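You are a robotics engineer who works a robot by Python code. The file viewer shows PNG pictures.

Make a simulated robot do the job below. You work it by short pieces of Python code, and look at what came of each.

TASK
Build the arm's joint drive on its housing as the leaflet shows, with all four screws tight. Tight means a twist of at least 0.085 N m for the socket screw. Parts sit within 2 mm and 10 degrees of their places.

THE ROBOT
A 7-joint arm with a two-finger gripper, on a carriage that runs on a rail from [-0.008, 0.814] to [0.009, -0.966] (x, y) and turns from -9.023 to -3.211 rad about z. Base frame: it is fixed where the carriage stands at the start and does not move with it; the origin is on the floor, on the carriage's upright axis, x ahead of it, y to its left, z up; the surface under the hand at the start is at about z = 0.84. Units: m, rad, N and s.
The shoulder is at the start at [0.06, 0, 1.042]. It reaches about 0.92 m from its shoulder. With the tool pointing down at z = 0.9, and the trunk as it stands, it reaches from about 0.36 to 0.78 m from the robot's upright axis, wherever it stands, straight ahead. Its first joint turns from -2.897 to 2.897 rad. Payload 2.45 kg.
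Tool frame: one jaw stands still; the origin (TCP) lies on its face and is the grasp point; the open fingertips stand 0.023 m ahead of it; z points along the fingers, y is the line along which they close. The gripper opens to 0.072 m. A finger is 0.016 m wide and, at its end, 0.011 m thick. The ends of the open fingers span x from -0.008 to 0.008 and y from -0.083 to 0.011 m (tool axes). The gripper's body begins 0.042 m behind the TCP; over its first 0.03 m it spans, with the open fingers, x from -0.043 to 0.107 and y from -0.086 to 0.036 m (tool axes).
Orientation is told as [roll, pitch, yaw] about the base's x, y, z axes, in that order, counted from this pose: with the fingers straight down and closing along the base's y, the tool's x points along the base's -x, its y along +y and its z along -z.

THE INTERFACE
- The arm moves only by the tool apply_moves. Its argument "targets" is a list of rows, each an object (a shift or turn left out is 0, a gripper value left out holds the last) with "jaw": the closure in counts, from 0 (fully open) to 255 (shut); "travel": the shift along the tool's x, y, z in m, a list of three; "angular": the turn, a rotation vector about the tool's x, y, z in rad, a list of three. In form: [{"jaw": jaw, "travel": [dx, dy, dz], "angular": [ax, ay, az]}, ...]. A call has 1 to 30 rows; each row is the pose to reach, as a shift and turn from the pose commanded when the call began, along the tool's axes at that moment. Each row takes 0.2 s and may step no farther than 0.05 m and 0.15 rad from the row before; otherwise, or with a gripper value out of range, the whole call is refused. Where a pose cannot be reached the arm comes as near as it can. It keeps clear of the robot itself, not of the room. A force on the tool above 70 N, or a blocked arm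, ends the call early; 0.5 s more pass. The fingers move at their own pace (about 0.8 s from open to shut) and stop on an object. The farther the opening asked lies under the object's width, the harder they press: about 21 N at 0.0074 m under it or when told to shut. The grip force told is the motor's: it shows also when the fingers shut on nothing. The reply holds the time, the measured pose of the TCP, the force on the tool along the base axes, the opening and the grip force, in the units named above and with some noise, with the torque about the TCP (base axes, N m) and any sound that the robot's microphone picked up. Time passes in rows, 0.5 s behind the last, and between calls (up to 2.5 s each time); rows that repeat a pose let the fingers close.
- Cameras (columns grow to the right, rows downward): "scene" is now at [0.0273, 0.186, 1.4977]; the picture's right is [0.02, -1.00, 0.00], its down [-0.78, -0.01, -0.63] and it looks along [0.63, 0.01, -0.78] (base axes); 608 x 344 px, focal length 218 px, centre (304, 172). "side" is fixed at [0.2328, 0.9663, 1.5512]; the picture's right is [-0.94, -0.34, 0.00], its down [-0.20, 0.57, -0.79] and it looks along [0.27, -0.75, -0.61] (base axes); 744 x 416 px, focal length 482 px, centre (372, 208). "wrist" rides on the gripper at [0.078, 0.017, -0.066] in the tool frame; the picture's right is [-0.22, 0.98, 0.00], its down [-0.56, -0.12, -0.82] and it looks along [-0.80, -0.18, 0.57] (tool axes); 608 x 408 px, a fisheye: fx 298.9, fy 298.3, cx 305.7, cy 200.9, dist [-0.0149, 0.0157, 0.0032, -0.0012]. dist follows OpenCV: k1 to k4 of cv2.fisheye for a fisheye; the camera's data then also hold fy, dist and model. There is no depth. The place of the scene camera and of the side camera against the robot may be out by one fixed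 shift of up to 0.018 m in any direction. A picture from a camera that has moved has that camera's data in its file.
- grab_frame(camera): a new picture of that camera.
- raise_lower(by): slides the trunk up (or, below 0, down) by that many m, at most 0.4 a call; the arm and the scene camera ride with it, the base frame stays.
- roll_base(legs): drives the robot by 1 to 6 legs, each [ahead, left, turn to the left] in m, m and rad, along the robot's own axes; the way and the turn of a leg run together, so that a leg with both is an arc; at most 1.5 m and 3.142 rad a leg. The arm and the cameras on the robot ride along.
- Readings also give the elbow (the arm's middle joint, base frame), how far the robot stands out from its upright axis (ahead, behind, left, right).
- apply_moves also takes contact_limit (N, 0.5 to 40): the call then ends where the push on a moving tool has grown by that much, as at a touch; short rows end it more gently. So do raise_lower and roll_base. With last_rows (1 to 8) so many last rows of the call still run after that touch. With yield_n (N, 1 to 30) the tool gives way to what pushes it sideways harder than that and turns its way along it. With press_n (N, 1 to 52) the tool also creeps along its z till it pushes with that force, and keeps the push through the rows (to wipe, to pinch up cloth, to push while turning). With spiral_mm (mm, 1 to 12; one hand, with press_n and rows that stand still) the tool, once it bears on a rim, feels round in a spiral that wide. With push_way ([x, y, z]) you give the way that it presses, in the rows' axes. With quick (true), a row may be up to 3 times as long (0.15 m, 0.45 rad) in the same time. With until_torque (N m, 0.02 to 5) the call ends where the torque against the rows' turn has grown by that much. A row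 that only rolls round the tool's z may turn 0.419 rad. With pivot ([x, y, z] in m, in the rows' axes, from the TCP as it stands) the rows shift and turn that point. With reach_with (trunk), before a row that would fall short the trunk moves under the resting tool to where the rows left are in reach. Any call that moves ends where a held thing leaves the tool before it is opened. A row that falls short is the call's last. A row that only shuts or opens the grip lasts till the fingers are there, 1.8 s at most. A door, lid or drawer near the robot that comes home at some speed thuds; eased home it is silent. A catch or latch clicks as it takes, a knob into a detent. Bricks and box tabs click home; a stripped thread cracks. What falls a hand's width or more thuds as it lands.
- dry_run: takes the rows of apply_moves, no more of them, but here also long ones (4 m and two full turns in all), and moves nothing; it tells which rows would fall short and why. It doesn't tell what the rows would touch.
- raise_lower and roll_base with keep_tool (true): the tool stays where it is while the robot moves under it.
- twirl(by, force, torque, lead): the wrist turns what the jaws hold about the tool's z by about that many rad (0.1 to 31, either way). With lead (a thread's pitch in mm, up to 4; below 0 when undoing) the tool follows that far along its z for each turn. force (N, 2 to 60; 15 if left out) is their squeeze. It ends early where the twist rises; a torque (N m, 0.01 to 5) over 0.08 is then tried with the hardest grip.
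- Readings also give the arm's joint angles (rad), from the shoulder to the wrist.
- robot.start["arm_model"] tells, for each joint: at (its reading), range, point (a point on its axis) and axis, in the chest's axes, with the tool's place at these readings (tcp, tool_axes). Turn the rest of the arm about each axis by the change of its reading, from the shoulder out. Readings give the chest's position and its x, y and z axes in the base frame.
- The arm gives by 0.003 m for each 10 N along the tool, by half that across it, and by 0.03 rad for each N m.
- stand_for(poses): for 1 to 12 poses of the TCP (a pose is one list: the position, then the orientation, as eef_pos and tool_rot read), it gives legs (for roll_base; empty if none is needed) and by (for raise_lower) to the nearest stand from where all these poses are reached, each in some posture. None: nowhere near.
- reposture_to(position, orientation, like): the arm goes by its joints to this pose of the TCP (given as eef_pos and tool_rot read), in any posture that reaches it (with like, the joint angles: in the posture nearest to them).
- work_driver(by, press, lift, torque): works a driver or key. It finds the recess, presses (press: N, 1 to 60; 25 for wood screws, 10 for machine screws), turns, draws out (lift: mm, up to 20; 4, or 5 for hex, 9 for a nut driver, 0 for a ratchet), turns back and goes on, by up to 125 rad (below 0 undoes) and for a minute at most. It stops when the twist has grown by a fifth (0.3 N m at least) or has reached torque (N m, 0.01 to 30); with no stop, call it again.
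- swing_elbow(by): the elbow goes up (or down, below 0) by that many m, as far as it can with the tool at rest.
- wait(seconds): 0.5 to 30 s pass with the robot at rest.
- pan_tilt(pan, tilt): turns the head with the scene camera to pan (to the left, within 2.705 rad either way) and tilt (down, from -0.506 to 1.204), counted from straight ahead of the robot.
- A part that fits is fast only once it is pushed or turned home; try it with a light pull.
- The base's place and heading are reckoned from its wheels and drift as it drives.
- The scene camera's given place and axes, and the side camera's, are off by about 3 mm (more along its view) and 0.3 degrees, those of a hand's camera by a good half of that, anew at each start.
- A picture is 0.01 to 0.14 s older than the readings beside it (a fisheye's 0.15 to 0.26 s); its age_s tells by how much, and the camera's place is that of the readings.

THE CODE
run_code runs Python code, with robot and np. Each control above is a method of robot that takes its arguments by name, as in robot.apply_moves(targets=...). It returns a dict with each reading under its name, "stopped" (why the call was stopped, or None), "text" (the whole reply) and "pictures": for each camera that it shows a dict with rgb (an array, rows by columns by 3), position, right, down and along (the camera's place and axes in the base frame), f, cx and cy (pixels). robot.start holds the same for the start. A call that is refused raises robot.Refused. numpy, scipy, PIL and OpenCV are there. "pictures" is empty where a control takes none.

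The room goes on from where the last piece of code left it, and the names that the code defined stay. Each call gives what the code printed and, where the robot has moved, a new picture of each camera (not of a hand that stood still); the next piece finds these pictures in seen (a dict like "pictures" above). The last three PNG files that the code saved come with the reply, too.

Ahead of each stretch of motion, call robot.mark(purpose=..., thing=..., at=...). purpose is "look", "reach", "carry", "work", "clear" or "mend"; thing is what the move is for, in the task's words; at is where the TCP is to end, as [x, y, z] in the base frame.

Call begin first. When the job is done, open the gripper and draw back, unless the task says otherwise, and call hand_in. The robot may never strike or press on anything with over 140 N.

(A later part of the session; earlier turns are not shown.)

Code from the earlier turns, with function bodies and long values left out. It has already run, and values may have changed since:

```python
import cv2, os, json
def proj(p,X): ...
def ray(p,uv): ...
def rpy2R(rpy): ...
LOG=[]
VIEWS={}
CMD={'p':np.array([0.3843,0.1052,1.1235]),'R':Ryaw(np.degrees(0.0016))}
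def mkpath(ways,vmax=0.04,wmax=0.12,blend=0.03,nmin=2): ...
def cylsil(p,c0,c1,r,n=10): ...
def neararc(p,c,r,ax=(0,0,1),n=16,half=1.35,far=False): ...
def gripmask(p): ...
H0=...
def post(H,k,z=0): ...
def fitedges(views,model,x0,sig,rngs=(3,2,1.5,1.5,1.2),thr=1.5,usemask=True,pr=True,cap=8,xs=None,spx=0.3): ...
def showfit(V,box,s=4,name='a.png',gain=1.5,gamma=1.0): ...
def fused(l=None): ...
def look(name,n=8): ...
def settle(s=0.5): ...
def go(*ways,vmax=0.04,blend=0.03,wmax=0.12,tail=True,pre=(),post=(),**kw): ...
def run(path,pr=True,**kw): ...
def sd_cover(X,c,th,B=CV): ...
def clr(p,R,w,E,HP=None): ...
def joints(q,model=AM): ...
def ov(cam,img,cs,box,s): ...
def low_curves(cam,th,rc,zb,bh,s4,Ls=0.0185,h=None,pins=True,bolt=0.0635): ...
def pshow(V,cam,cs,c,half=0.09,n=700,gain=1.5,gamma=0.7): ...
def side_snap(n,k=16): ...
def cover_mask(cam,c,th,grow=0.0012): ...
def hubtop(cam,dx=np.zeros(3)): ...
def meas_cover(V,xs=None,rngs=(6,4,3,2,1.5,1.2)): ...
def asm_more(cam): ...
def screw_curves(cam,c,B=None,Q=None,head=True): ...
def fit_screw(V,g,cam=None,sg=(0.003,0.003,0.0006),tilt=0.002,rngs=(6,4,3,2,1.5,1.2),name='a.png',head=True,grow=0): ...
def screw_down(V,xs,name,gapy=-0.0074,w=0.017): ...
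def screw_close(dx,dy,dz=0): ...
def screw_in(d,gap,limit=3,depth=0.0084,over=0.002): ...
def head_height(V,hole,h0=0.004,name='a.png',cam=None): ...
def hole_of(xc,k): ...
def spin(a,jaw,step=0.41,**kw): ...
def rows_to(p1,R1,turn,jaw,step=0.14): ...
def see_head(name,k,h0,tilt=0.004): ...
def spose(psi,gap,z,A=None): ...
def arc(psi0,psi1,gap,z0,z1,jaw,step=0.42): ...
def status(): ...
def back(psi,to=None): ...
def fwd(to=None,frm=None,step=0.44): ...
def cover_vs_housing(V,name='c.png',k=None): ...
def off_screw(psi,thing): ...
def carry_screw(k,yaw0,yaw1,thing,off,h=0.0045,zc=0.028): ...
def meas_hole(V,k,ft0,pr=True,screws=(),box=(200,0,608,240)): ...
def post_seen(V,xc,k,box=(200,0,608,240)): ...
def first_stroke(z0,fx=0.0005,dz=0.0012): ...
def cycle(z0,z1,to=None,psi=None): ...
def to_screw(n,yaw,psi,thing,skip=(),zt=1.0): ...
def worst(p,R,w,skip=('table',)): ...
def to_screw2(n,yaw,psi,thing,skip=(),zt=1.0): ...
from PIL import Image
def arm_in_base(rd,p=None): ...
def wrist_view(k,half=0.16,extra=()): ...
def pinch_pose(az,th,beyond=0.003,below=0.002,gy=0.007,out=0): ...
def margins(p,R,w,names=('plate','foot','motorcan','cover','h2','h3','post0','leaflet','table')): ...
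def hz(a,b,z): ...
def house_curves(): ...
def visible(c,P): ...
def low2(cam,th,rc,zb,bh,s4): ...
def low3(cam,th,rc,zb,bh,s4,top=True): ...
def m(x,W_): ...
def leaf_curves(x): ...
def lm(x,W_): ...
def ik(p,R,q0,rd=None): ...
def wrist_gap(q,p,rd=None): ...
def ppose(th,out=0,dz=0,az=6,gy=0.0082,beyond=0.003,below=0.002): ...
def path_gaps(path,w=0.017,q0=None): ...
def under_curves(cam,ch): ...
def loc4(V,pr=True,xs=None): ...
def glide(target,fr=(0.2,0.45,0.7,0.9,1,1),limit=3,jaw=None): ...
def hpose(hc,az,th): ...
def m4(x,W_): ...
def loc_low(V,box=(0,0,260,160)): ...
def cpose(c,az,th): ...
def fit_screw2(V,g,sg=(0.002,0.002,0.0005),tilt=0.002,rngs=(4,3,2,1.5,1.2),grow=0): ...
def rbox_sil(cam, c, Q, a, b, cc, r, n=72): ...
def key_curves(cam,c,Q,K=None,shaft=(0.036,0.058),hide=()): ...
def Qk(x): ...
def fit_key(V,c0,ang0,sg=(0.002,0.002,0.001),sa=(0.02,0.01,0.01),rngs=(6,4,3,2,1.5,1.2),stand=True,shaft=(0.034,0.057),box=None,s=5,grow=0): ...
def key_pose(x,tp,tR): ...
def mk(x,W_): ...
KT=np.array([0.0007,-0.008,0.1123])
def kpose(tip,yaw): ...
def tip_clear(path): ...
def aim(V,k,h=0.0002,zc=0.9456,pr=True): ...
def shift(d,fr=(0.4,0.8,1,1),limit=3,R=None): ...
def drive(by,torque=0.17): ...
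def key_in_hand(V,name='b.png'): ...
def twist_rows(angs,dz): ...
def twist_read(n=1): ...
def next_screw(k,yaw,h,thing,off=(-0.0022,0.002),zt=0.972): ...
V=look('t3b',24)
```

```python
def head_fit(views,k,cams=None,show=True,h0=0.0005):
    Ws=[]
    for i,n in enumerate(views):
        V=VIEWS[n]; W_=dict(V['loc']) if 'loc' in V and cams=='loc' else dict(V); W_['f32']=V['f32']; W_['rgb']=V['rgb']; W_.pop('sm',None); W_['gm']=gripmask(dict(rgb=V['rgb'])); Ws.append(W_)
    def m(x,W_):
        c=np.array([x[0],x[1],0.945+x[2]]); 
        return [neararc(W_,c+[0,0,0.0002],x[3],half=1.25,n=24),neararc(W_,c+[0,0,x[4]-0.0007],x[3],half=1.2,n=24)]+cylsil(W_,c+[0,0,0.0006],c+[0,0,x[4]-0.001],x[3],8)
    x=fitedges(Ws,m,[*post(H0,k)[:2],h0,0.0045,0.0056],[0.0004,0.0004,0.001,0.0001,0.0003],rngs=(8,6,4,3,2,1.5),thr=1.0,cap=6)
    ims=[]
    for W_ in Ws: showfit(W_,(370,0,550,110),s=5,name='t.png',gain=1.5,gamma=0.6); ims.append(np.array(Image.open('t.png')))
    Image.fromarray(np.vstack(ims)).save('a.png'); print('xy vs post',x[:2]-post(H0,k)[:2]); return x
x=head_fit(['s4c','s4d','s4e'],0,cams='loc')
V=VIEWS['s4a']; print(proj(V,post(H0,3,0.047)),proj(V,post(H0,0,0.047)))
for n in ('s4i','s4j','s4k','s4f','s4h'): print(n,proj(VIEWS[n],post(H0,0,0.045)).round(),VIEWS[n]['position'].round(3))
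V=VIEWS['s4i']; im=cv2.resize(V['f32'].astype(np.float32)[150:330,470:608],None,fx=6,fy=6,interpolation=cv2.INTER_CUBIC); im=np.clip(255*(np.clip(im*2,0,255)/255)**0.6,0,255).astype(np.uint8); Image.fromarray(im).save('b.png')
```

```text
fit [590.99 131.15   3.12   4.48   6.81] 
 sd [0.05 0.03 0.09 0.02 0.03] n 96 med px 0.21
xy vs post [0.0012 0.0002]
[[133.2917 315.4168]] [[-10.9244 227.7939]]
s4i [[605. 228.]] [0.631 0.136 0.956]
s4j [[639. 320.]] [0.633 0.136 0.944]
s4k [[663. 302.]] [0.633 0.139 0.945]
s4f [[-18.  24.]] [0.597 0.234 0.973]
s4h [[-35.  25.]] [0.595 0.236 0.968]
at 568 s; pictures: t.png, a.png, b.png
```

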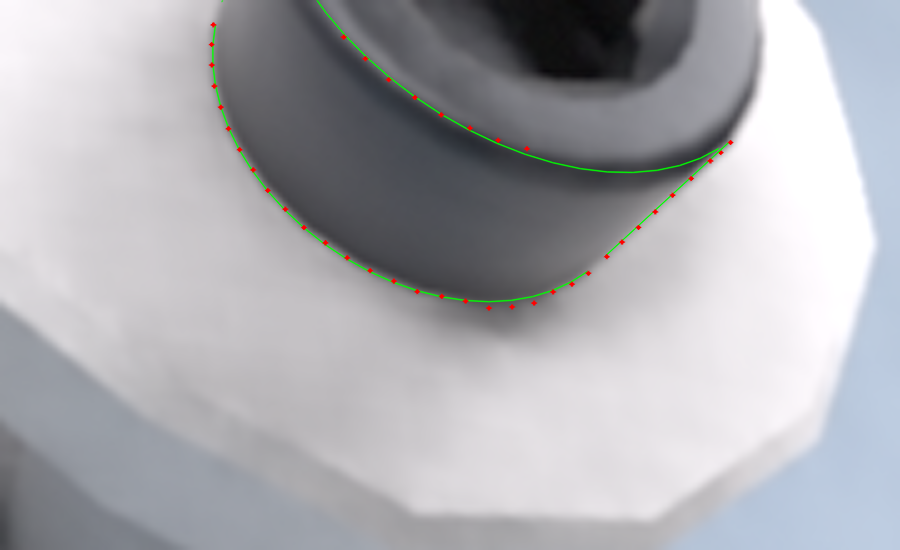

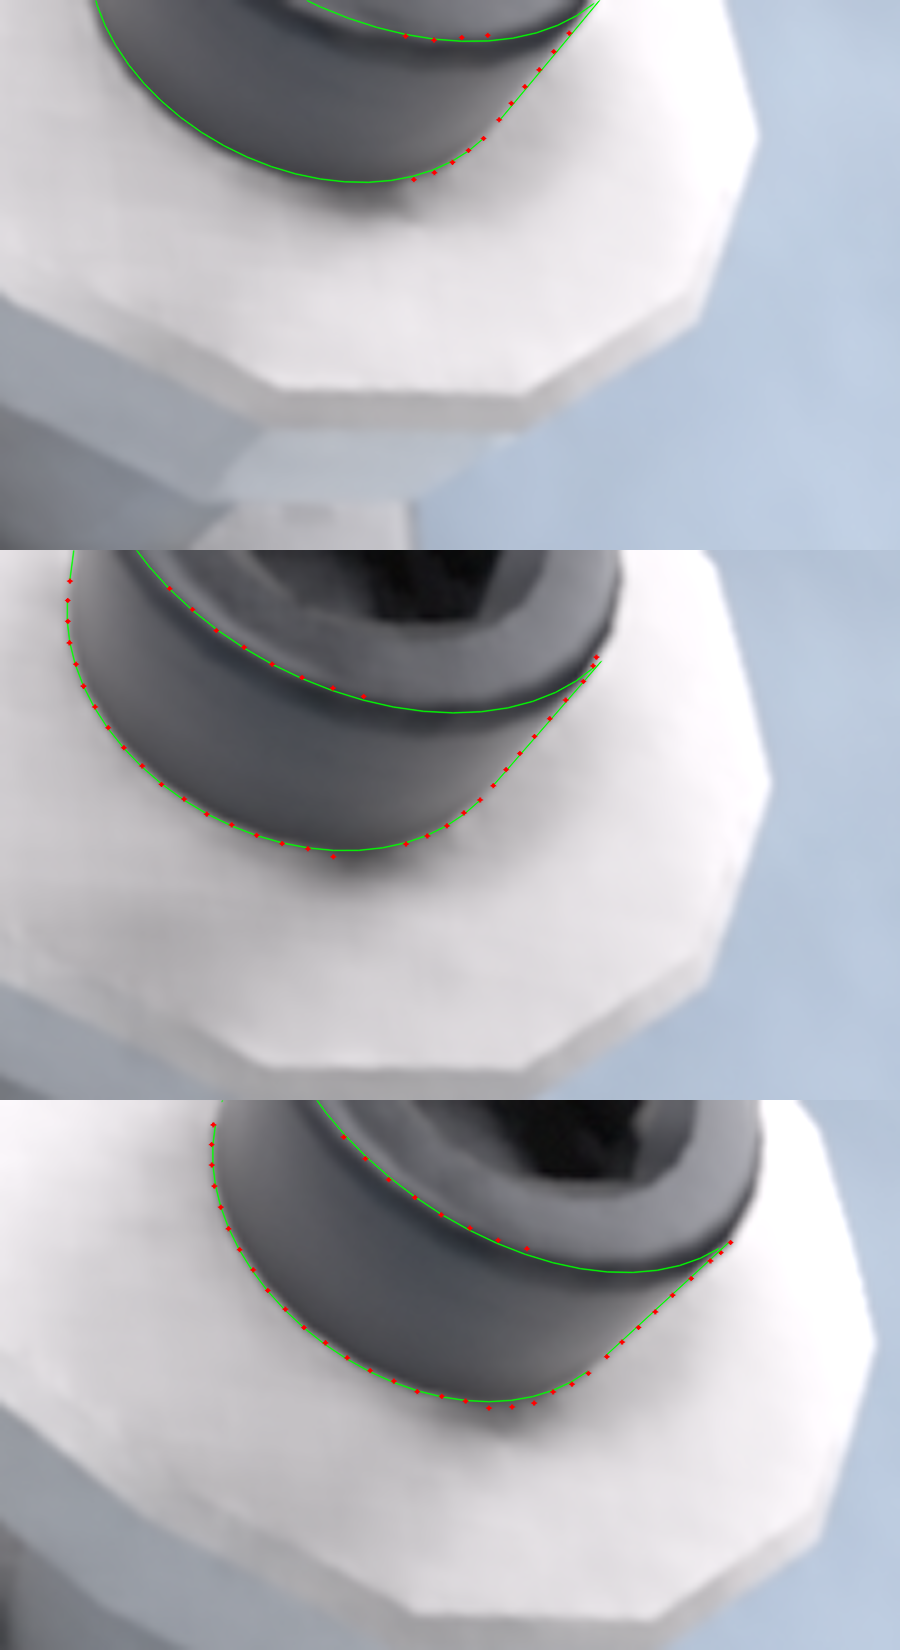

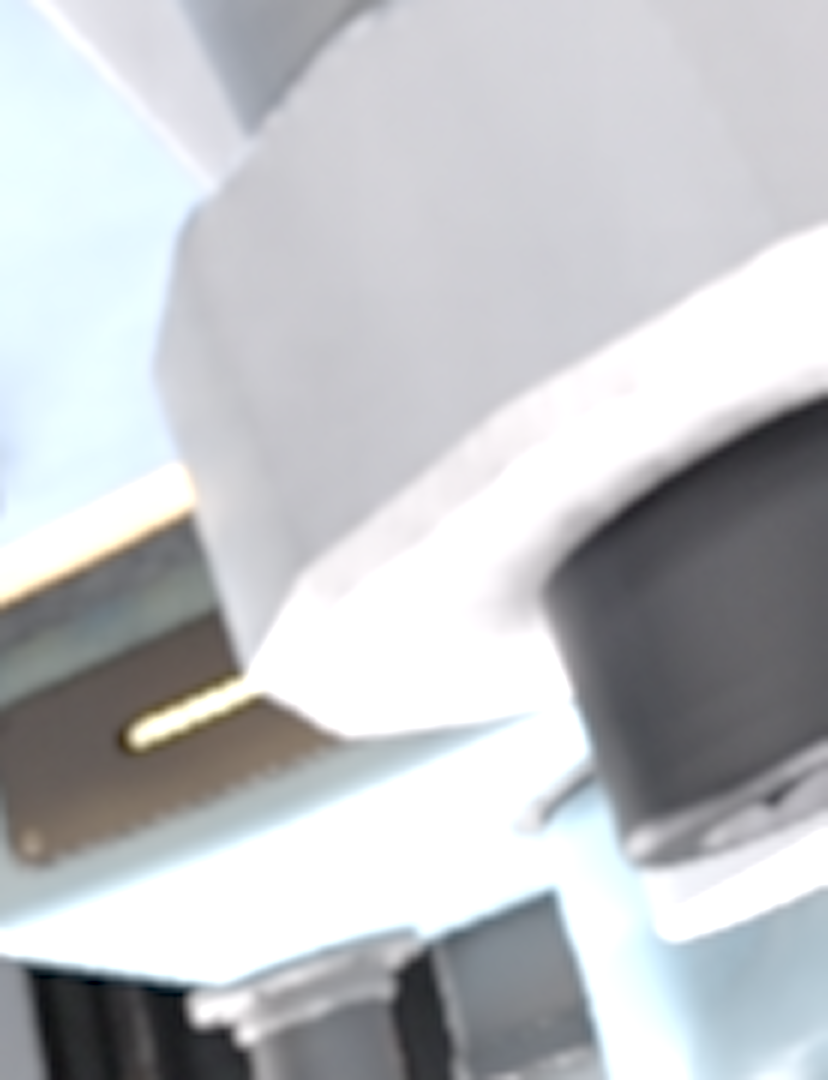

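```python
V=VIEWS['s4i']; o=V['position']; ax=np.r_[post(H0,0)[:2]+[0.0008,0.0012]]
def px(z): return np.array([[470+(z[0]+0.5)/6-0.5,150+(z[1]+0.5)/6-0.5]])
for nm,z in (('head bottom left',(545,590)),('head top left',(625,850)),('cover top leftmost',(252,672))):
    d=ray(V,px(z))[0]; t=((ax-o[:2])@d[:2])/(d[:2]@d[:2]); P_=o+d*t; print(nm,'r',round(1000*np.linalg.norm(P_[:2]-ax),2),'z',round(P_[2],5))
for nm,z,near in (('v near1',(305,585),1),('v near2',(505,440),1),('v far',(345,738),0),('v left',(252,672),1)):
    d=ray(V,px(z))[0]; m_=o[:2]-ax; a=d[:2]@d[:2]; b=m_@d[:2]
    for rr in (0.0103,0.011):
        c=m_@m_-rr*rr; dis=b*b-a*c
        if dis>0: t=(-b-np.sqrt(dis)*(1 if near else -1))/a; print(nm,rr,round((o+d*t)[2],5))
for nm,z in (('head near arc',(825,398)),('head near arc2',(700,462))):
    d=ray(V,px(z))[0]; m_=o[:2]-ax; a=d[:2]@d[:2]; b=m_@d[:2]
    for rr in (0.0045,0.005):
        c=m_@m_-rr*rr; t=(-b-np.sqrt(b*b-a*c))/a; print(nm,rr,round((o+d*t)[2],5))
for nm,z in (('cover near edge',(825,235)),('cover near edge2',(660,335))):
    d=ray(V,px(z))[0]; m_=o[:2]-ax; a=d[:2]@d[:2]; b=m_@d[:2]
    for rr in (0.0103,0.011):
        c=m_@m_-rr*rr; t=(-b-np.sqrt(b*b-a*c))/a; print(nm,rr,round((o+d*t)[2],5))
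im=cv2.resize(V['f32'].astype(np.float32)[190:310,500:608],None,fx=9,fy=9,interpolation=cv2.INTER_CUBIC); im=np.clip(255*(np.clip(im*1.4,0,255)/255)**0.75,0,255).astype(np.uint8); Image.fromarray(im).save('b.png')
print(twist_read())
```

```text
head bottom left r 5.38 z 0.94535
head top left r 5.52 z 0.95109
cover top leftmost r 12.13 z 0.94482
v near1 0.011 0.94442
v near2 0.0103 0.94501
v near2 0.011 0.94529
v far 0.011 0.94611
head near arc 0.0045 0.94571
head near arc 0.005 0.94586
head near arc2 0.0045 0.9456
head near arc2 0.005 0.94574
cover near edge 0.0103 0.94505
cover near edge 0.011 0.94531
cover near edge2 0.0103 0.94509
cover near edge2 0.011 0.94534
(0.036, array([ 0.3,  2.4, -0.3]))
at 568 s; pictures: b.png
```

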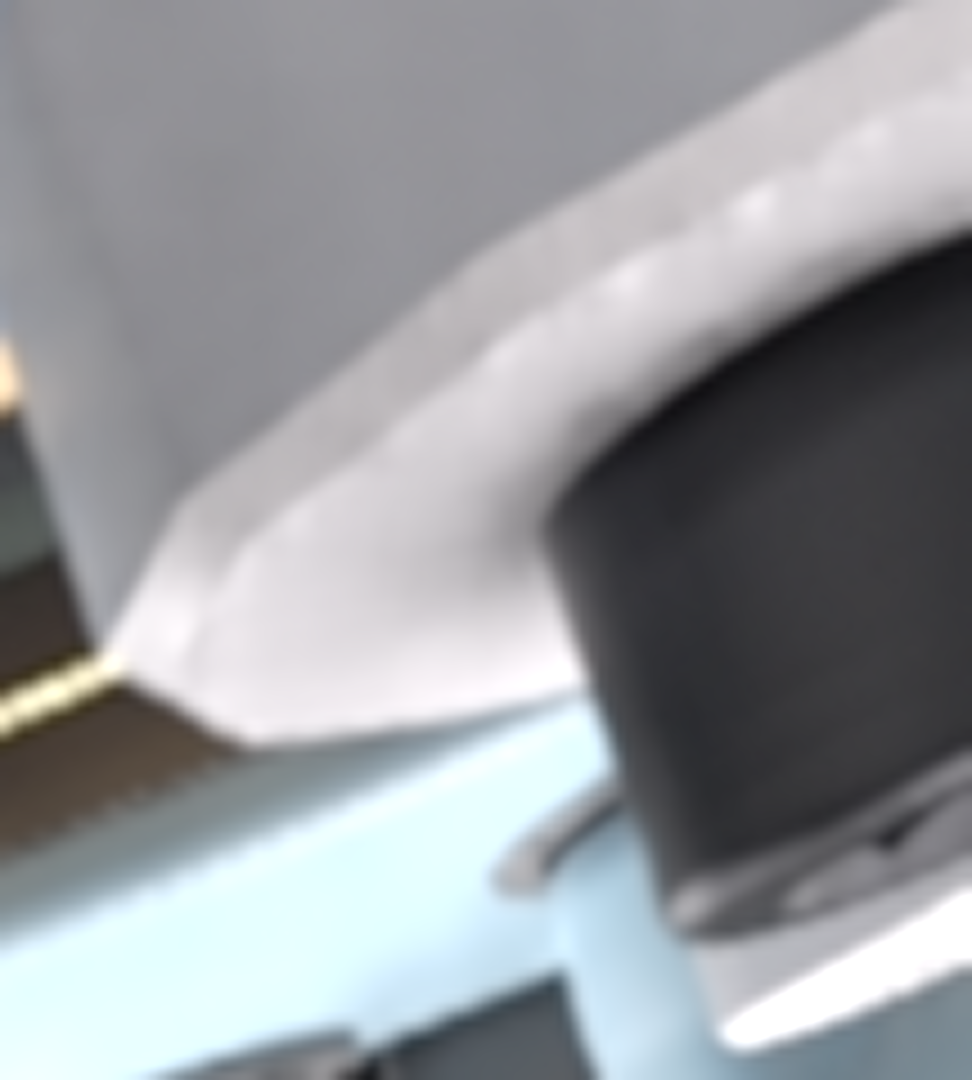

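```python
def twist_static():
    # steady twist about the key's axis, averaged over a few readings
    vals=[twist_read()[0]]
    for i in range(2): settle(0.5); vals.append(twist_read()[0])
    return np.round(np.mean(vals),3),vals
def check_twist():
    l=LOG[-1]; y0=l['tool_rot'][2]; F=np.array(l['ft_force'])*[1,1,0]; rel=F*0.0004 if np.linalg.norm(F)>1.5 else np.zeros(3)
    angs=np.r_[0.01,np.arange(0.03,0.5,0.025)]; rows=twist_rows(angs,np.minimum(0.0012,0.0006*(1+np.arange(len(angs)))))
    rows=[(p+rel,R,j) for p,R,j in rows]
    r=run(rows,until_torque=0.11); print('play',round(y0-r['tool_rot'][2],3),twist_read())
    CMD['p']=fused(); CMD['R']=rpy2R(r['tool_rot']); return r
r=check_twist()
if r['stopped']:
    y1=r['tool_rot'][2]; r=run(twist_rows([0.008,0.015,0.015],[0.0003]*3)); print('turned',round(y1-r['tool_rot'][2],3),twist_read())
```

```text
t 568.9 pos [0.5914, 0.028, 1.0606] rot [0.051, -0.008, 1.288] F [0.3, -0.1, -0.6] T [-0.01, 0.0, 0.02] w 0.0147 20.7 STOP: stopped in row 5: the torque grew by the amount asked; the commanded pose is now the measured one
play 0.044 (0.02, array([ 0. , -0.3,  0.6]))
t 569.5 pos [0.5918, 0.0281, 1.0606] rot [0.057, -0.008, 1.277] F [-1.1, 0.1, 0.0] T [-0.04, 0.07, 0.12] w 0.0147 21.0 STOP: 
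turned 0.011 (0.118, array([0.2, 1.1, 0.1]))
at 570 s; pictures: scene, wrist, side
```

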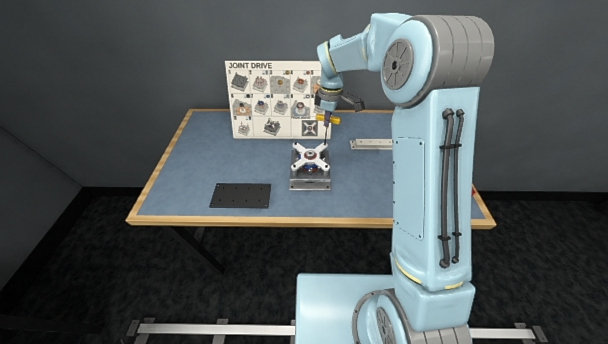

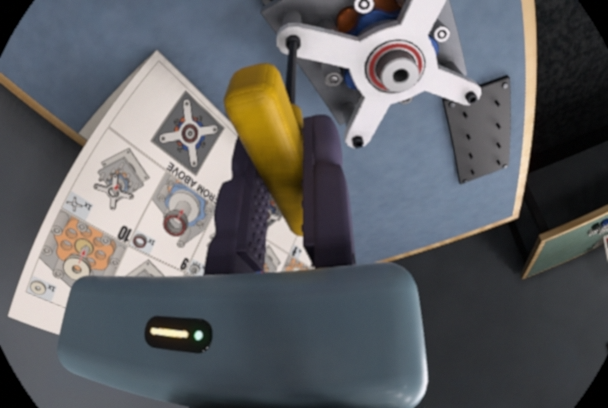

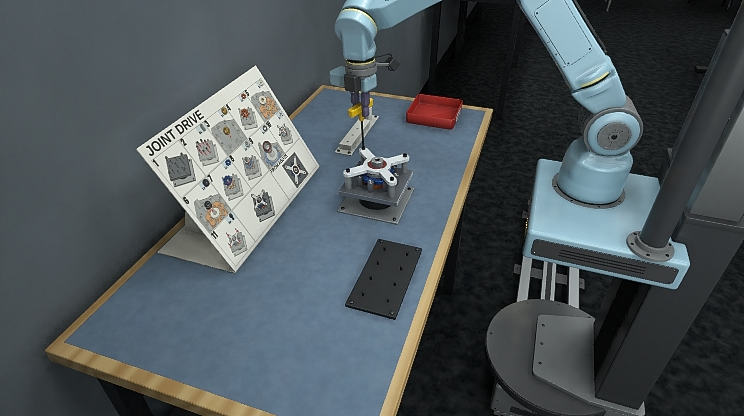

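```python
print(twist_static())
def next_screw(k,yaw,h,thing,off,zt=0.972,relax=0.0):
    l=LOG[-1]; p0,R_=CMD['p'].copy(),CMD['R'].copy(); y0=np.degrees(l['tool_rot'][2]); tip0=p0+R_@KT
    while y0>yaw+20: y0-=360
    pre=twist_rows([-relax]*4,[0,-0.002,-0.005,-0.009])[(0 if relax else 1):]
    t=np.r_[post(H0,k)[:2]+off,0.9512+h+0.0048]; mid=lambda f,z: np.r_[(tip0+(t-tip0)*f)[:2],z]
    ways=[kpose(mid(0.12,zt),y0+0.2*(yaw-y0)),kpose(mid(0.5,zt+0.002),y0+0.58*(yaw-y0)),kpose(mid(0.94,zt-0.003),y0+0.97*(yaw-y0)),kpose(t,yaw)]
    keep=(CMD['p'],CMD['R']); CMD['p'],CMD['R']=pre[-1][:2]; path=mkpath(ways,vmax=0.03,blend=0.008,wmax=0.145); CMD['p'],CMD['R']=keep
    tc=tip_clear(path); print(len(path),tc); assert min(tc[:-1])>4
    robot.mark(purpose='carry',thing='hex key, to the '+thing,at=list(ways[-1][0]))
    r=go(*ways,pre=pre,vmax=0.03,blend=0.008,wmax=0.145); settle(1.0); status()
next_screw(0,125,0.0003,'second screw',off=(-0.0008,0.0014),zt=0.968,relax=0.025)
V=look('t0a',24); d=aim(V,0,h=0.0002)
```

```text
t 570.0 pos [0.5919, 0.0281, 1.0606] rot [0.057, -0.008, 1.277] F [-1.3, -0.2, 0.2] T [-0.04, 0.16, 0.11] w 0.0147 21.0 STOP: 
   | mean force: [-1.57, -0.24, -0.12]
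t 570.5 pos [0.5919, 0.0281, 1.0606] rot [0.057, -0.008, 1.277] F [-1.7, 0.7, 0.6] T [-0.02, 0.13, 0.13] w 0.0147 20.8 STOP: 
   | mean force: [-2.13, 0.19, -0.2]
(np.float64(0.119), [0.118, 0.109, 0.129])
9 [9, 14, 20, 30, 32, 26, 13, 10, 3]
t 573.8 pos [0.585, 0.1279, 1.0679] rot [-0.001, -0.002, 2.179] F [0.5, -0.3, -1.2] T [0.0, -0.02, -0.02] w 0.0147 21.0 STOP: 
t 574.8 pos [0.585, 0.1279, 1.068] rot [-0.001, -0.002, 2.178] F [-0.7, 0.2, 0.0] T [0.01, 0.03, 0.01] w 0.0147 20.9 STOP: 
   | mean force: [0.03, -0.16, -0.56]
q [-0.201, 0.632, 0.351, 1.405, -0.602, 1.353, -1.976] elbow [0.3205, -0.0365, 1.3493] eef-cmd [ 0.003  -0.0005 -0.0006]
t0a cmd [0.582  0.1284 1.0686] fused [0.5824 0.1287 1.069 ] [ 0.0001 -0.0034  2.1764]
fit [589.64 133.46] 
 sd [0.06 0.07] n 28 med px 0.11
head top [0.5896 0.1335 0.9514] vs post [-0.0001  0.0025] top - tip [ 0.0005  0.0004 -0.0053] tilt [ 0.0001 -0.0034]
at 575 s; pictures: scene, wrist, side, a.png
```

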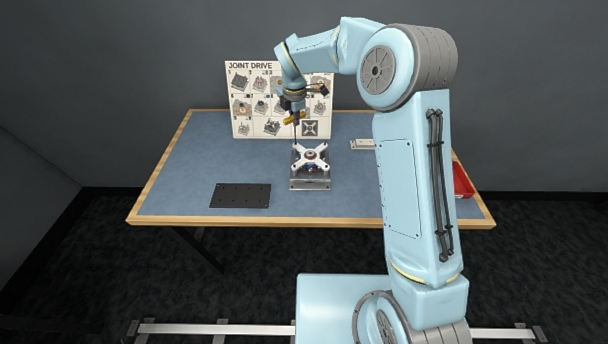

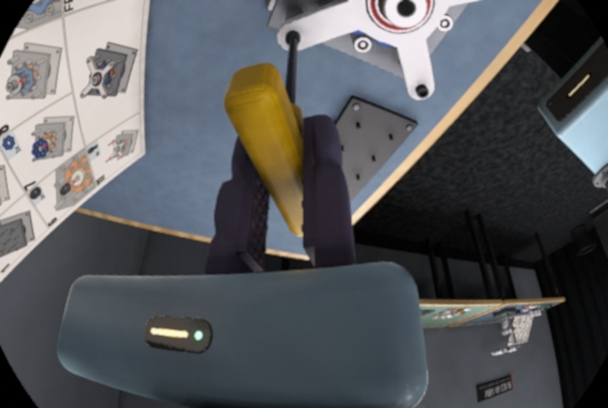

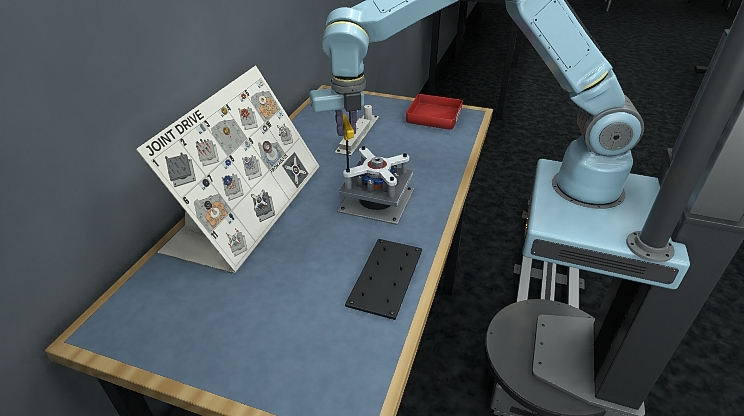

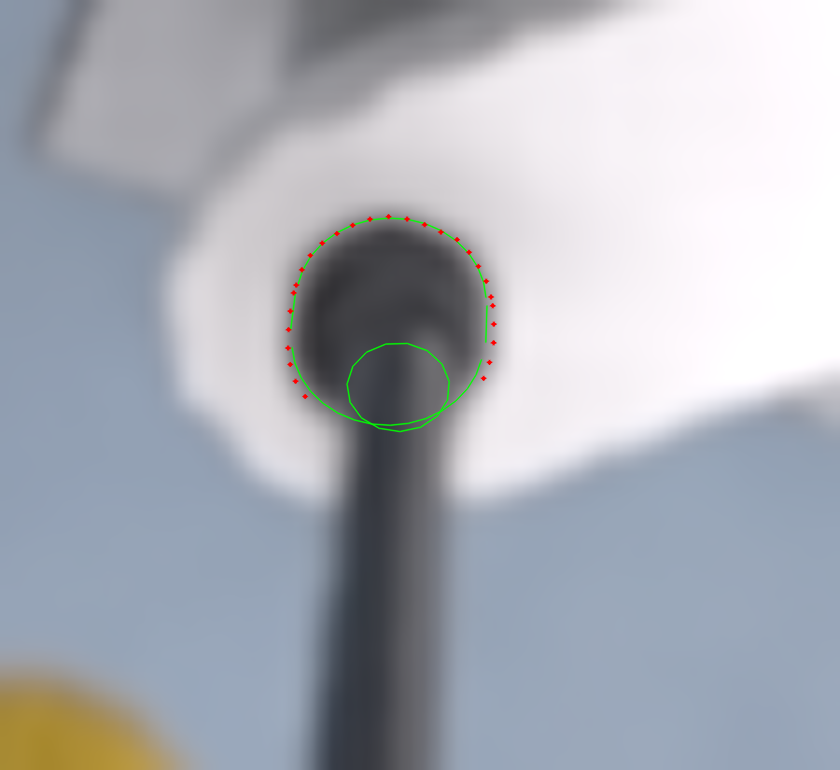

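```python
robot.mark(purpose='work',thing='second screw, with the hex key',at=list(CMD['p']-[0,0,0.008]))
r=drive(12)
V=look('t0b',16); t=key_in_hand(V); d=aim(V,0)
```

```text
t 594.6 pos [0.5906, 0.1314, 1.0609] rot [0.059, -0.02, 1.063] F [-2.3, 0.2, 1.2] T [0.01, 0.09, 0.02] w 0.0147 20.8 STOP: the twist has grown
   | turned: 0.07 | stopped: the twist has grown
time_s: 594.6
eef_pos: [0.5906, 0.1314, 1.0609]
tool_rot: [0.059, -0.02, 1.063]
ft_force: [-2.3, 0.2, 1.2]
ft_torque: [0.01, 0.09, 0.02]
width: 0.0147
finger_force: 20.8
joint angles: [-0.321, 0.644, 0.126, 1.365, -0.403, 1.363, -1.016]
elbow: [0.3189, -0.0127, 1.3426]
trunk travel left (down, up): [-0.524, 0.066]
robot x, y, heading: [0.0007, -0.1076, 0.004]
stands out: [0.672, 0.228, 1.129, 1.072]
chest position: [0.0026, -0.1037, 1.0417]
chest axes: [[1.0, 0.0042, 0.0002], [-0.0042, 1.0, 0.0001], [-0.0002, -0.0001, 1.0]]
head pan, tilt: [0.016, 0.892]
turned: 0.07
stopped: the twist has grown
t0b cmd [0.5886 0.1321 1.0629] fused [0.5886 0.1321 1.0629] [ 0.0588 -0.0211  1.0624]
fit [ 0.56 -7.87  6.   -4.16 19.24 -4.41] 
 sd [0.09 0.09 0.21 2.68 5.58 2.6 ] n 76 med px 0.11
tip in tool [ 0.0026 -0.0074  0.1122] axis [0.0192 0.0041 0.9998]
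fit [590.87 133.05] 
 sd [0.06 0.06] n 29 med px 0.09
head top [0.5909 0.133  0.9514] vs post [0.0011 0.0021] top - tip [0.0002 0.0001 0.0011] tilt [ 0.0588 -0.0211]
at 595 s; pictures: scene, wrist, side, b.png, a.png
```

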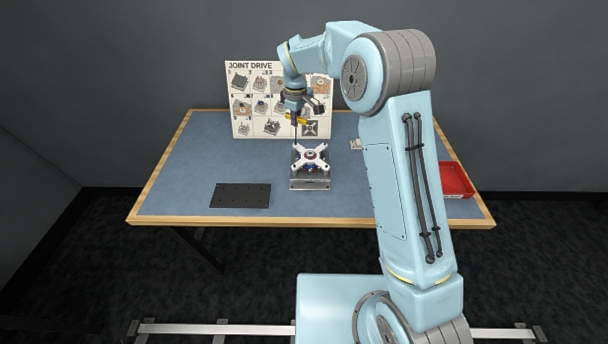

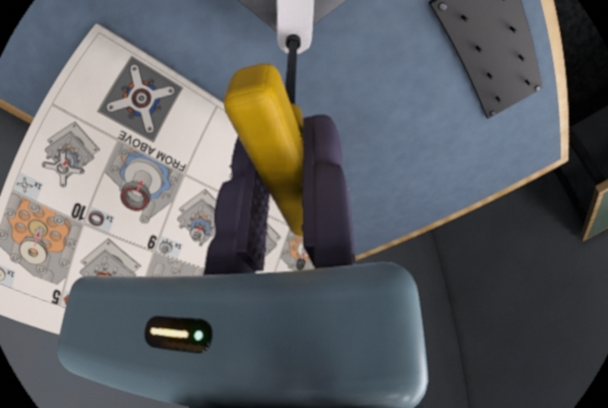

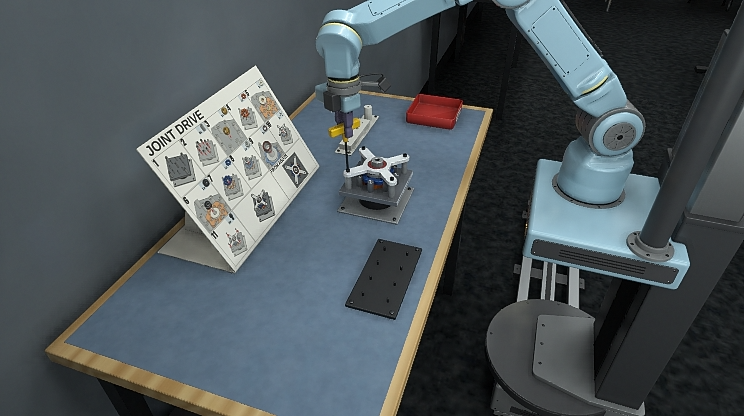

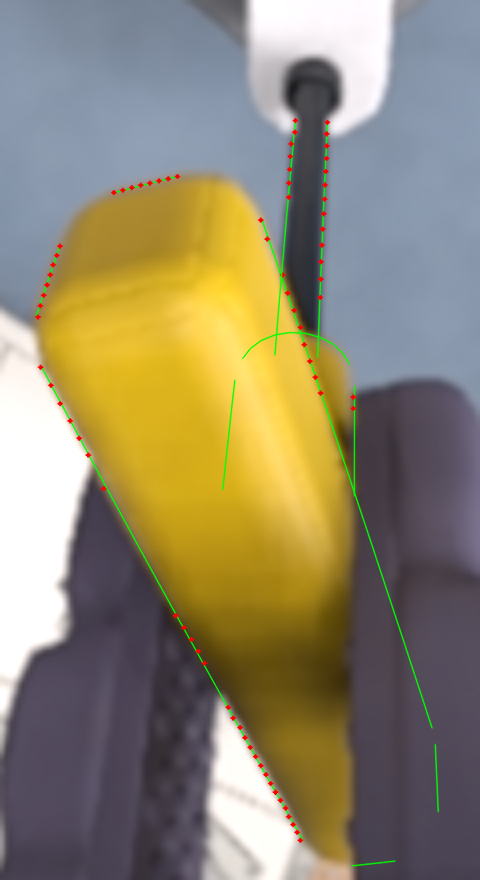

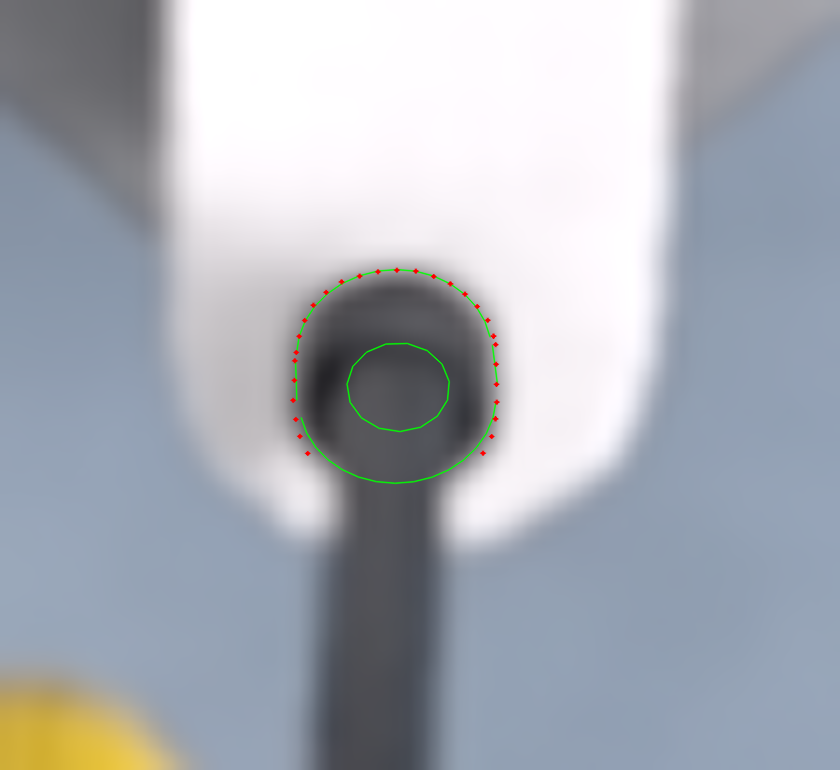

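```python
KTT=np.array([0.0012,-0.0073,0.1123])
r=check_twist()
if r['stopped']:
    y1=r['tool_rot'][2]; r=run(twist_rows([0.008,0.016,0.016],[0.0003]*3)); print('turned',round(y1-r['tool_rot'][2],3),twist_static())
```

```text
t 595.9 pos [0.5897, 0.1308, 1.0615] rot [0.056, -0.023, 1.003] F [0.1, -0.8, 0.6] T [-0.03, -0.01, -0.01] w 0.0147 21.4 STOP: stopped in row 5: the torque grew by the amount asked; the commanded pose is now the measured one
play 0.06 (-0.007, array([ 0.6, -0.5, -0.6]))
t 596.6 pos [0.5897, 0.131, 1.0615] rot [0.058, -0.022, 0.991] F [-0.1, 0.1, 1.5] T [-0.04, -0.04, 0.06] w 0.0147 20.9 STOP: 
t 597.1 pos [0.5897, 0.131, 1.0615] rot [0.053, -0.022, 0.994] F [-0.4, -0.5, -0.7] T [-0.01, -0.02, 0.04] w 0.0147 20.8 STOP: 
   | mean force: [-0.08, 0.38, -0.16]
t 597.6 pos [0.5897, 0.131, 1.0615] rot [0.055, -0.023, 0.991] F [-0.9, 0.7, 0.0] T [-0.02, 0.03, 0.06] w 0.0147 21.0 STOP: 
   | mean force: [-0.11, 0.05, -0.16]
turned 0.012 (np.float64(0.052), [0.06, 0.039, 0.058])
at 598 s; pictures: scene, wrist, side
```

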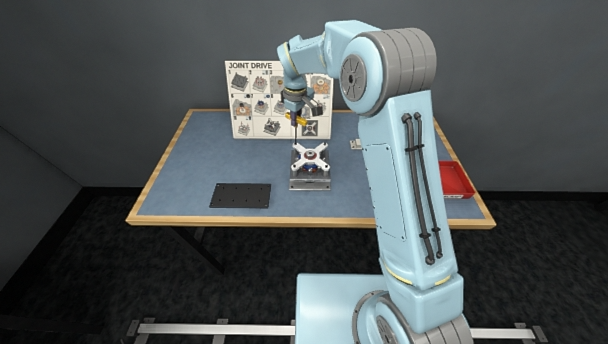

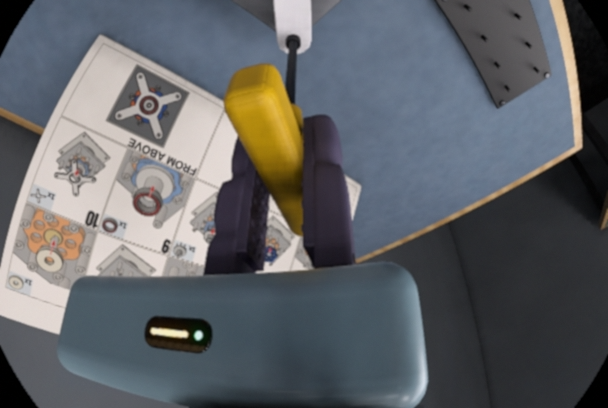

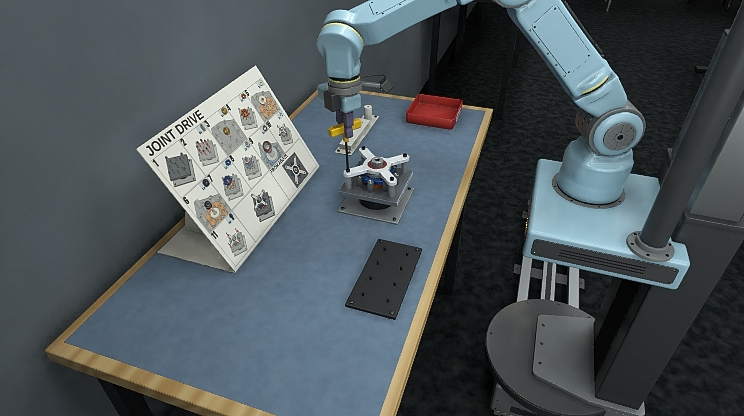

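```python
y1=LOG[-1]['tool_rot'][2]; r=run(twist_rows([0.007,0.014,0.014],[0.0003]*3)); print('turned',round(y1-r['tool_rot'][2],3),twist_static())
```

```text
t 598.4 pos [0.5902, 0.1318, 1.0592] rot [0.054, -0.02, 0.979] F [-1.5, -0.8, 2.4] T [-0.2, 0.01, 0.18] w 0.0147 21.1 STOP: 
t 598.9 pos [0.5902, 0.1318, 1.0592] rot [0.054, -0.018, 0.979] F [-1.9, -1.1, 3.9] T [-0.2, 0.09, 0.16] w 0.0147 21.0 STOP: 
   | mean force: [-1.84, -0.5, 2.89]
t 599.4 pos [0.5903, 0.1317, 1.0592] rot [0.053, -0.018, 0.978] F [-0.9, -1.1, 2.1] T [-0.2, 0.06, 0.13] w 0.0147 20.8 STOP: 
   | mean force: [-1.66, -0.45, 2.34]
turned 0.012 (np.float64(0.159), [0.184, 0.161, 0.131])
at 599 s; pictures: scene, wrist, side
```

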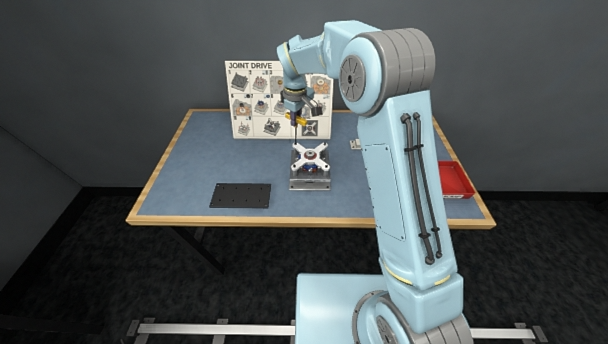

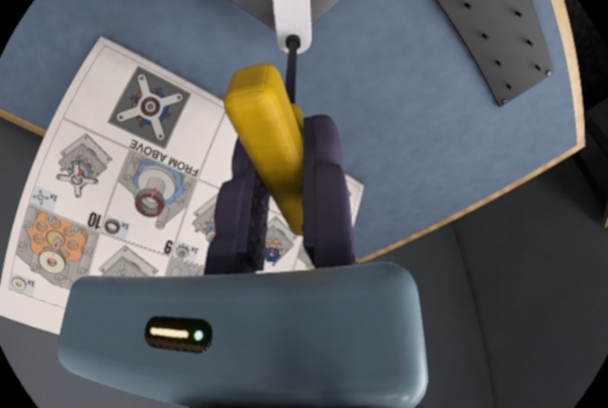

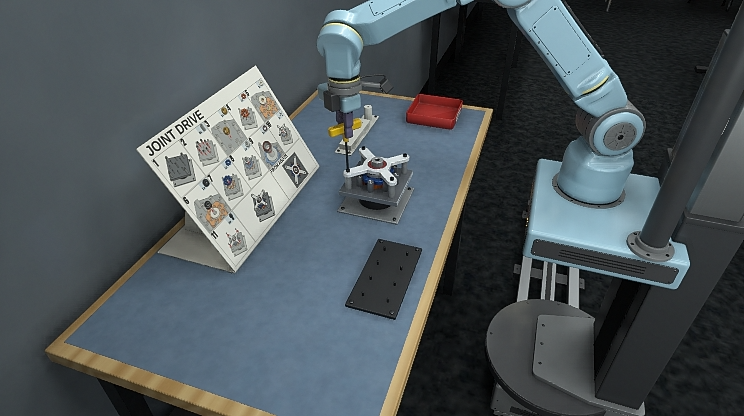

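```python
next_screw(2,122,0.0005,'first screw',off=(-0.0028,0.0013),zt=0.972,relax=0.03)
V=look('t2a',24); t=key_in_hand(V); d=aim(V,2,h=0.0004)
```

```text
10 [9, 16, 23, 20, 16, 15, 22, 17, 12, 4]
t 602.8 pos [0.4787, 0.0259, 1.066] rot [-0.002, 0.001, 2.13] F [-0.6, -0.6, -0.2] T [0.01, 0.0, 0.0] w 0.0147 20.5 STOP: 
t 603.8 pos [0.4788, 0.0259, 1.0661] rot [-0.002, 0.001, 2.128] F [0.5, 0.3, -0.1] T [-0.03, 0.0, -0.02] w 0.0147 21.5 STOP: 
   | mean force: [0.28, -0.1, -0.58]
q [-0.016, 0.319, 0.347, 1.929, -0.422, 1.07, -1.984] elbow [0.2224, -0.0896, 1.415] eef-cmd [ 0.0011  0.0012 -0.0027]
t2a cmd [0.4777 0.0247 1.0688] fused [0.477  0.0256 1.0686] [-0.0019  0.0003  2.1267]
fit [ 0.59 -7.76  5.63 -0.23  9.5  -5.73] 
 sd [0.09 0.09 0.2  2.16 4.32 2.16] n 87 med px 0.13
tip in tool [ 0.0016 -0.0077  0.1118] axis [0.0095 0.0002 1.    ]
fit [486.58  28.2 ] 
 sd [0.06 0.07] n 30 med px 0.15
head top [0.4866 0.0282 0.9516] vs post [-0.0011  0.0012] top - tip [ 0.0023 -0.0012 -0.0047] tilt [-0.0019  0.0003]
at 604 s; pictures: scene, wrist, side, b.png, a.png
```

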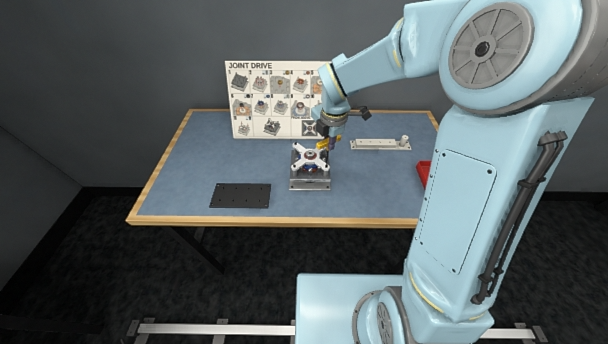

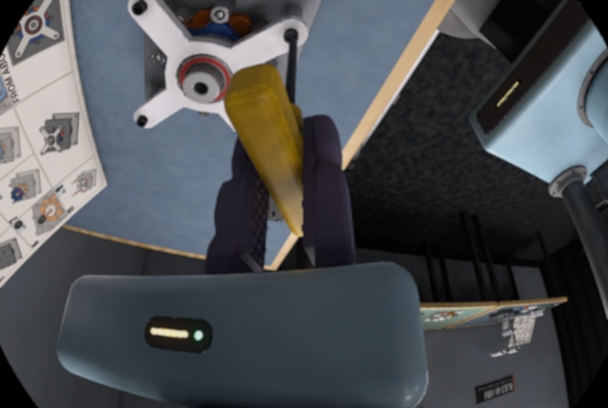

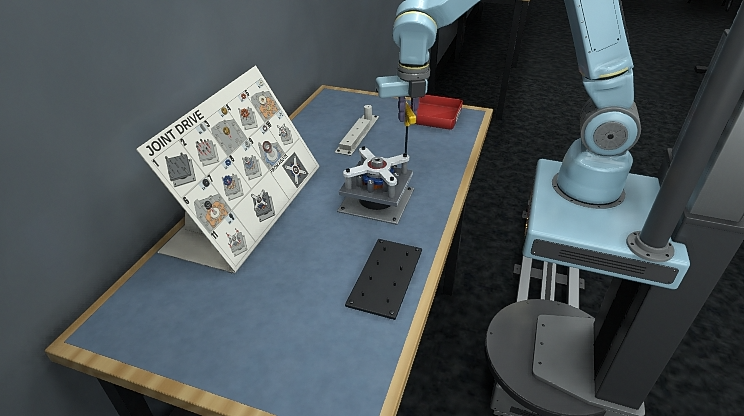

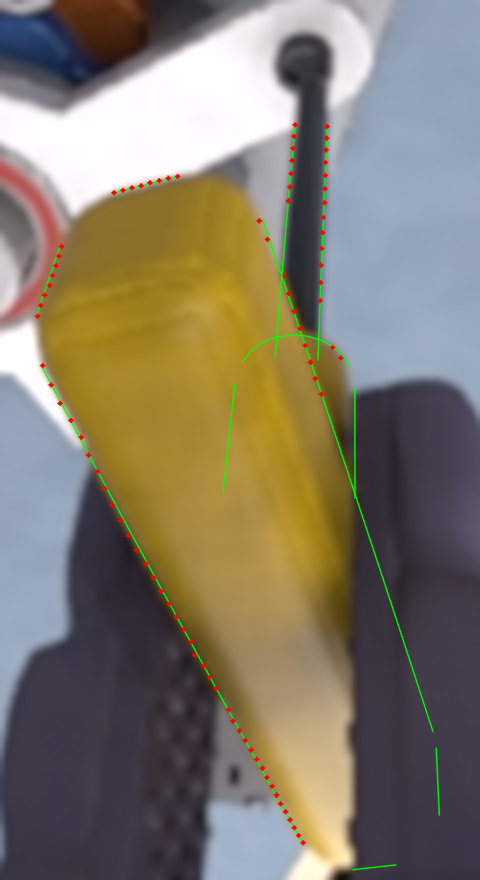

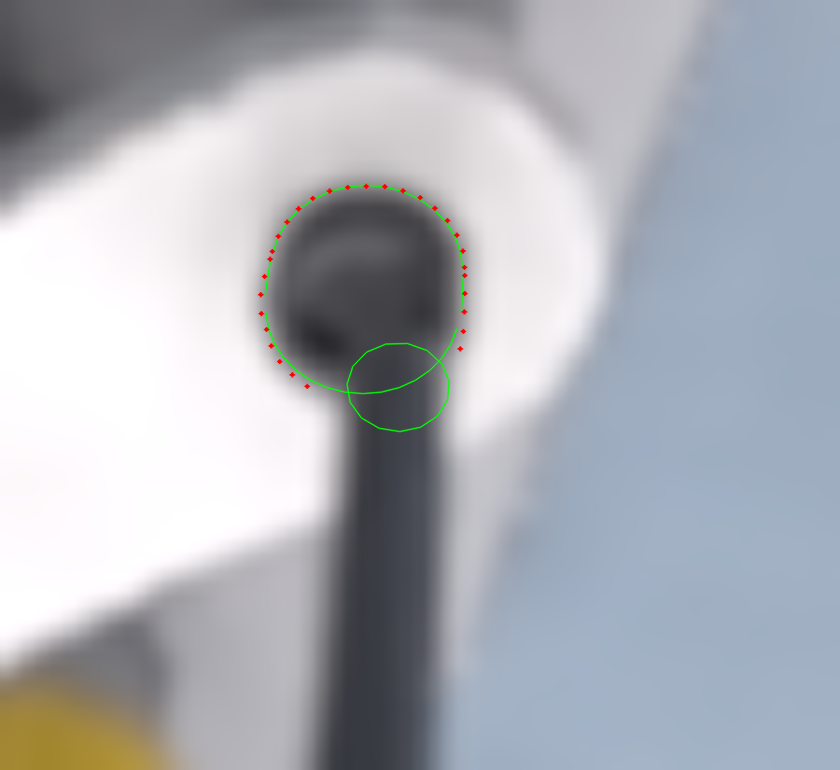

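```python
KT=np.array([0.0014,-0.0078,0.112])
r=shift([0.0015,-0.0003,0],fr=(0.5,1,1)); V=look('t2b',24); d=aim(V,2,h=0.0004)
if np.linalg.norm(d[:2])<0.0012 and 0.003<-d[2]<0.01:
    robot.mark(purpose='work',thing='first screw, with the hex key',at=list(CMD['p']-[0,0,0.008]))
    r=drive(12)
    V=look('t2c',16); t=key_in_hand(V); d=aim(V,2)
```

```text
t 604.7 pos [0.4807, 0.0252, 1.0659] rot [-0.002, 0.001, 2.128] F [0.0, 0.7, -0.2] T [0.01, 0.01, 0.0] w 0.0147 21.1 STOP: 
t 605.5 pos [0.4806, 0.0252, 1.0657] rot [-0.002, 0.001, 2.128] F [0.0, 0.5, 0.2] T [0.0, 0.02, -0.01] w 0.0147 21.2 STOP: 
   | mean force: [0.0, 0.01, -0.53]
t2b cmd [0.4792 0.0244 1.0688] fused [0.479  0.0253 1.0684] [-0.0024 -0.0005  2.1259]
fit [486.14  28.12] 
 sd [0.05 0.07] n 29 med px 0.09
head top [0.4861 0.0281 0.9516] vs post [-0.0015  0.0011] top - tip [-0.0005 -0.0003 -0.0049] tilt [-0.0024 -0.0005]
t 628.7 pos [0.4885, 0.0268, 1.06] rot [0.067, -0.025, 0.109] F [0.4, -0.3, -0.8] T [0.0, 0.03, -0.01] w 0.0147 21.1 STOP: the twist has grown
   | turned: 0.349 | stopped: the twist has grown
time_s: 628.7
eef_pos: [0.4885, 0.0268, 1.06]
tool_rot: [0.067, -0.025, 0.109]
ft_force: [0.4, -0.3, -0.8]
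ft_torque: [0.0, 0.03, -0.01]
width: 0.0147
finger_force: 21.1
joint angles: [-0.3, 0.319, -0.04, 1.929, -0.171, 1.007, -0.173]
elbow: [0.2196, -0.055, 1.4135]
trunk travel left (down, up): [-0.524, 0.066]
robot x, y, heading: [0.0007, -0.1076, 0.004]
stands out: [0.541, 0.228, 1.129, 1.072]
chest position: [0.0028, -0.1036, 1.0417]
chest axes: [[1.0, 0.0041, 0.0], [-0.0041, 1.0, -0.0001], [0.0, 0.0001, 1.0]]
head pan, tilt: [0.016, 0.892]
turned: 0.349
stopped: the twist has grown
t2c cmd [0.486  0.0273 1.0624] fused [0.486  0.0273 1.0624] [ 0.0668 -0.0239  0.1065]
fit [ 0.47 -7.8   5.84 -1.04 13.85 -8.51] 
 sd [0.09 0.09 0.19 1.83 3.41 1.8 ] n 71 med px 0.1
tip in tool [ 0.0019 -0.0077  0.112 ] axis [0.0139 0.001  0.9999]
fit [487.41  27.  ] 
 sd [0.07 0.05] n 29 med px 0.18
head top [0.4874 0.027  0.9514] vs post [-0.0002 -0.    ] top - tip [ 0.0001 -0.0002  0.0013] tilt [ 0.0668 -0.0239]
at 629 s; pictures: scene, wrist, side, b.png, a.png
```

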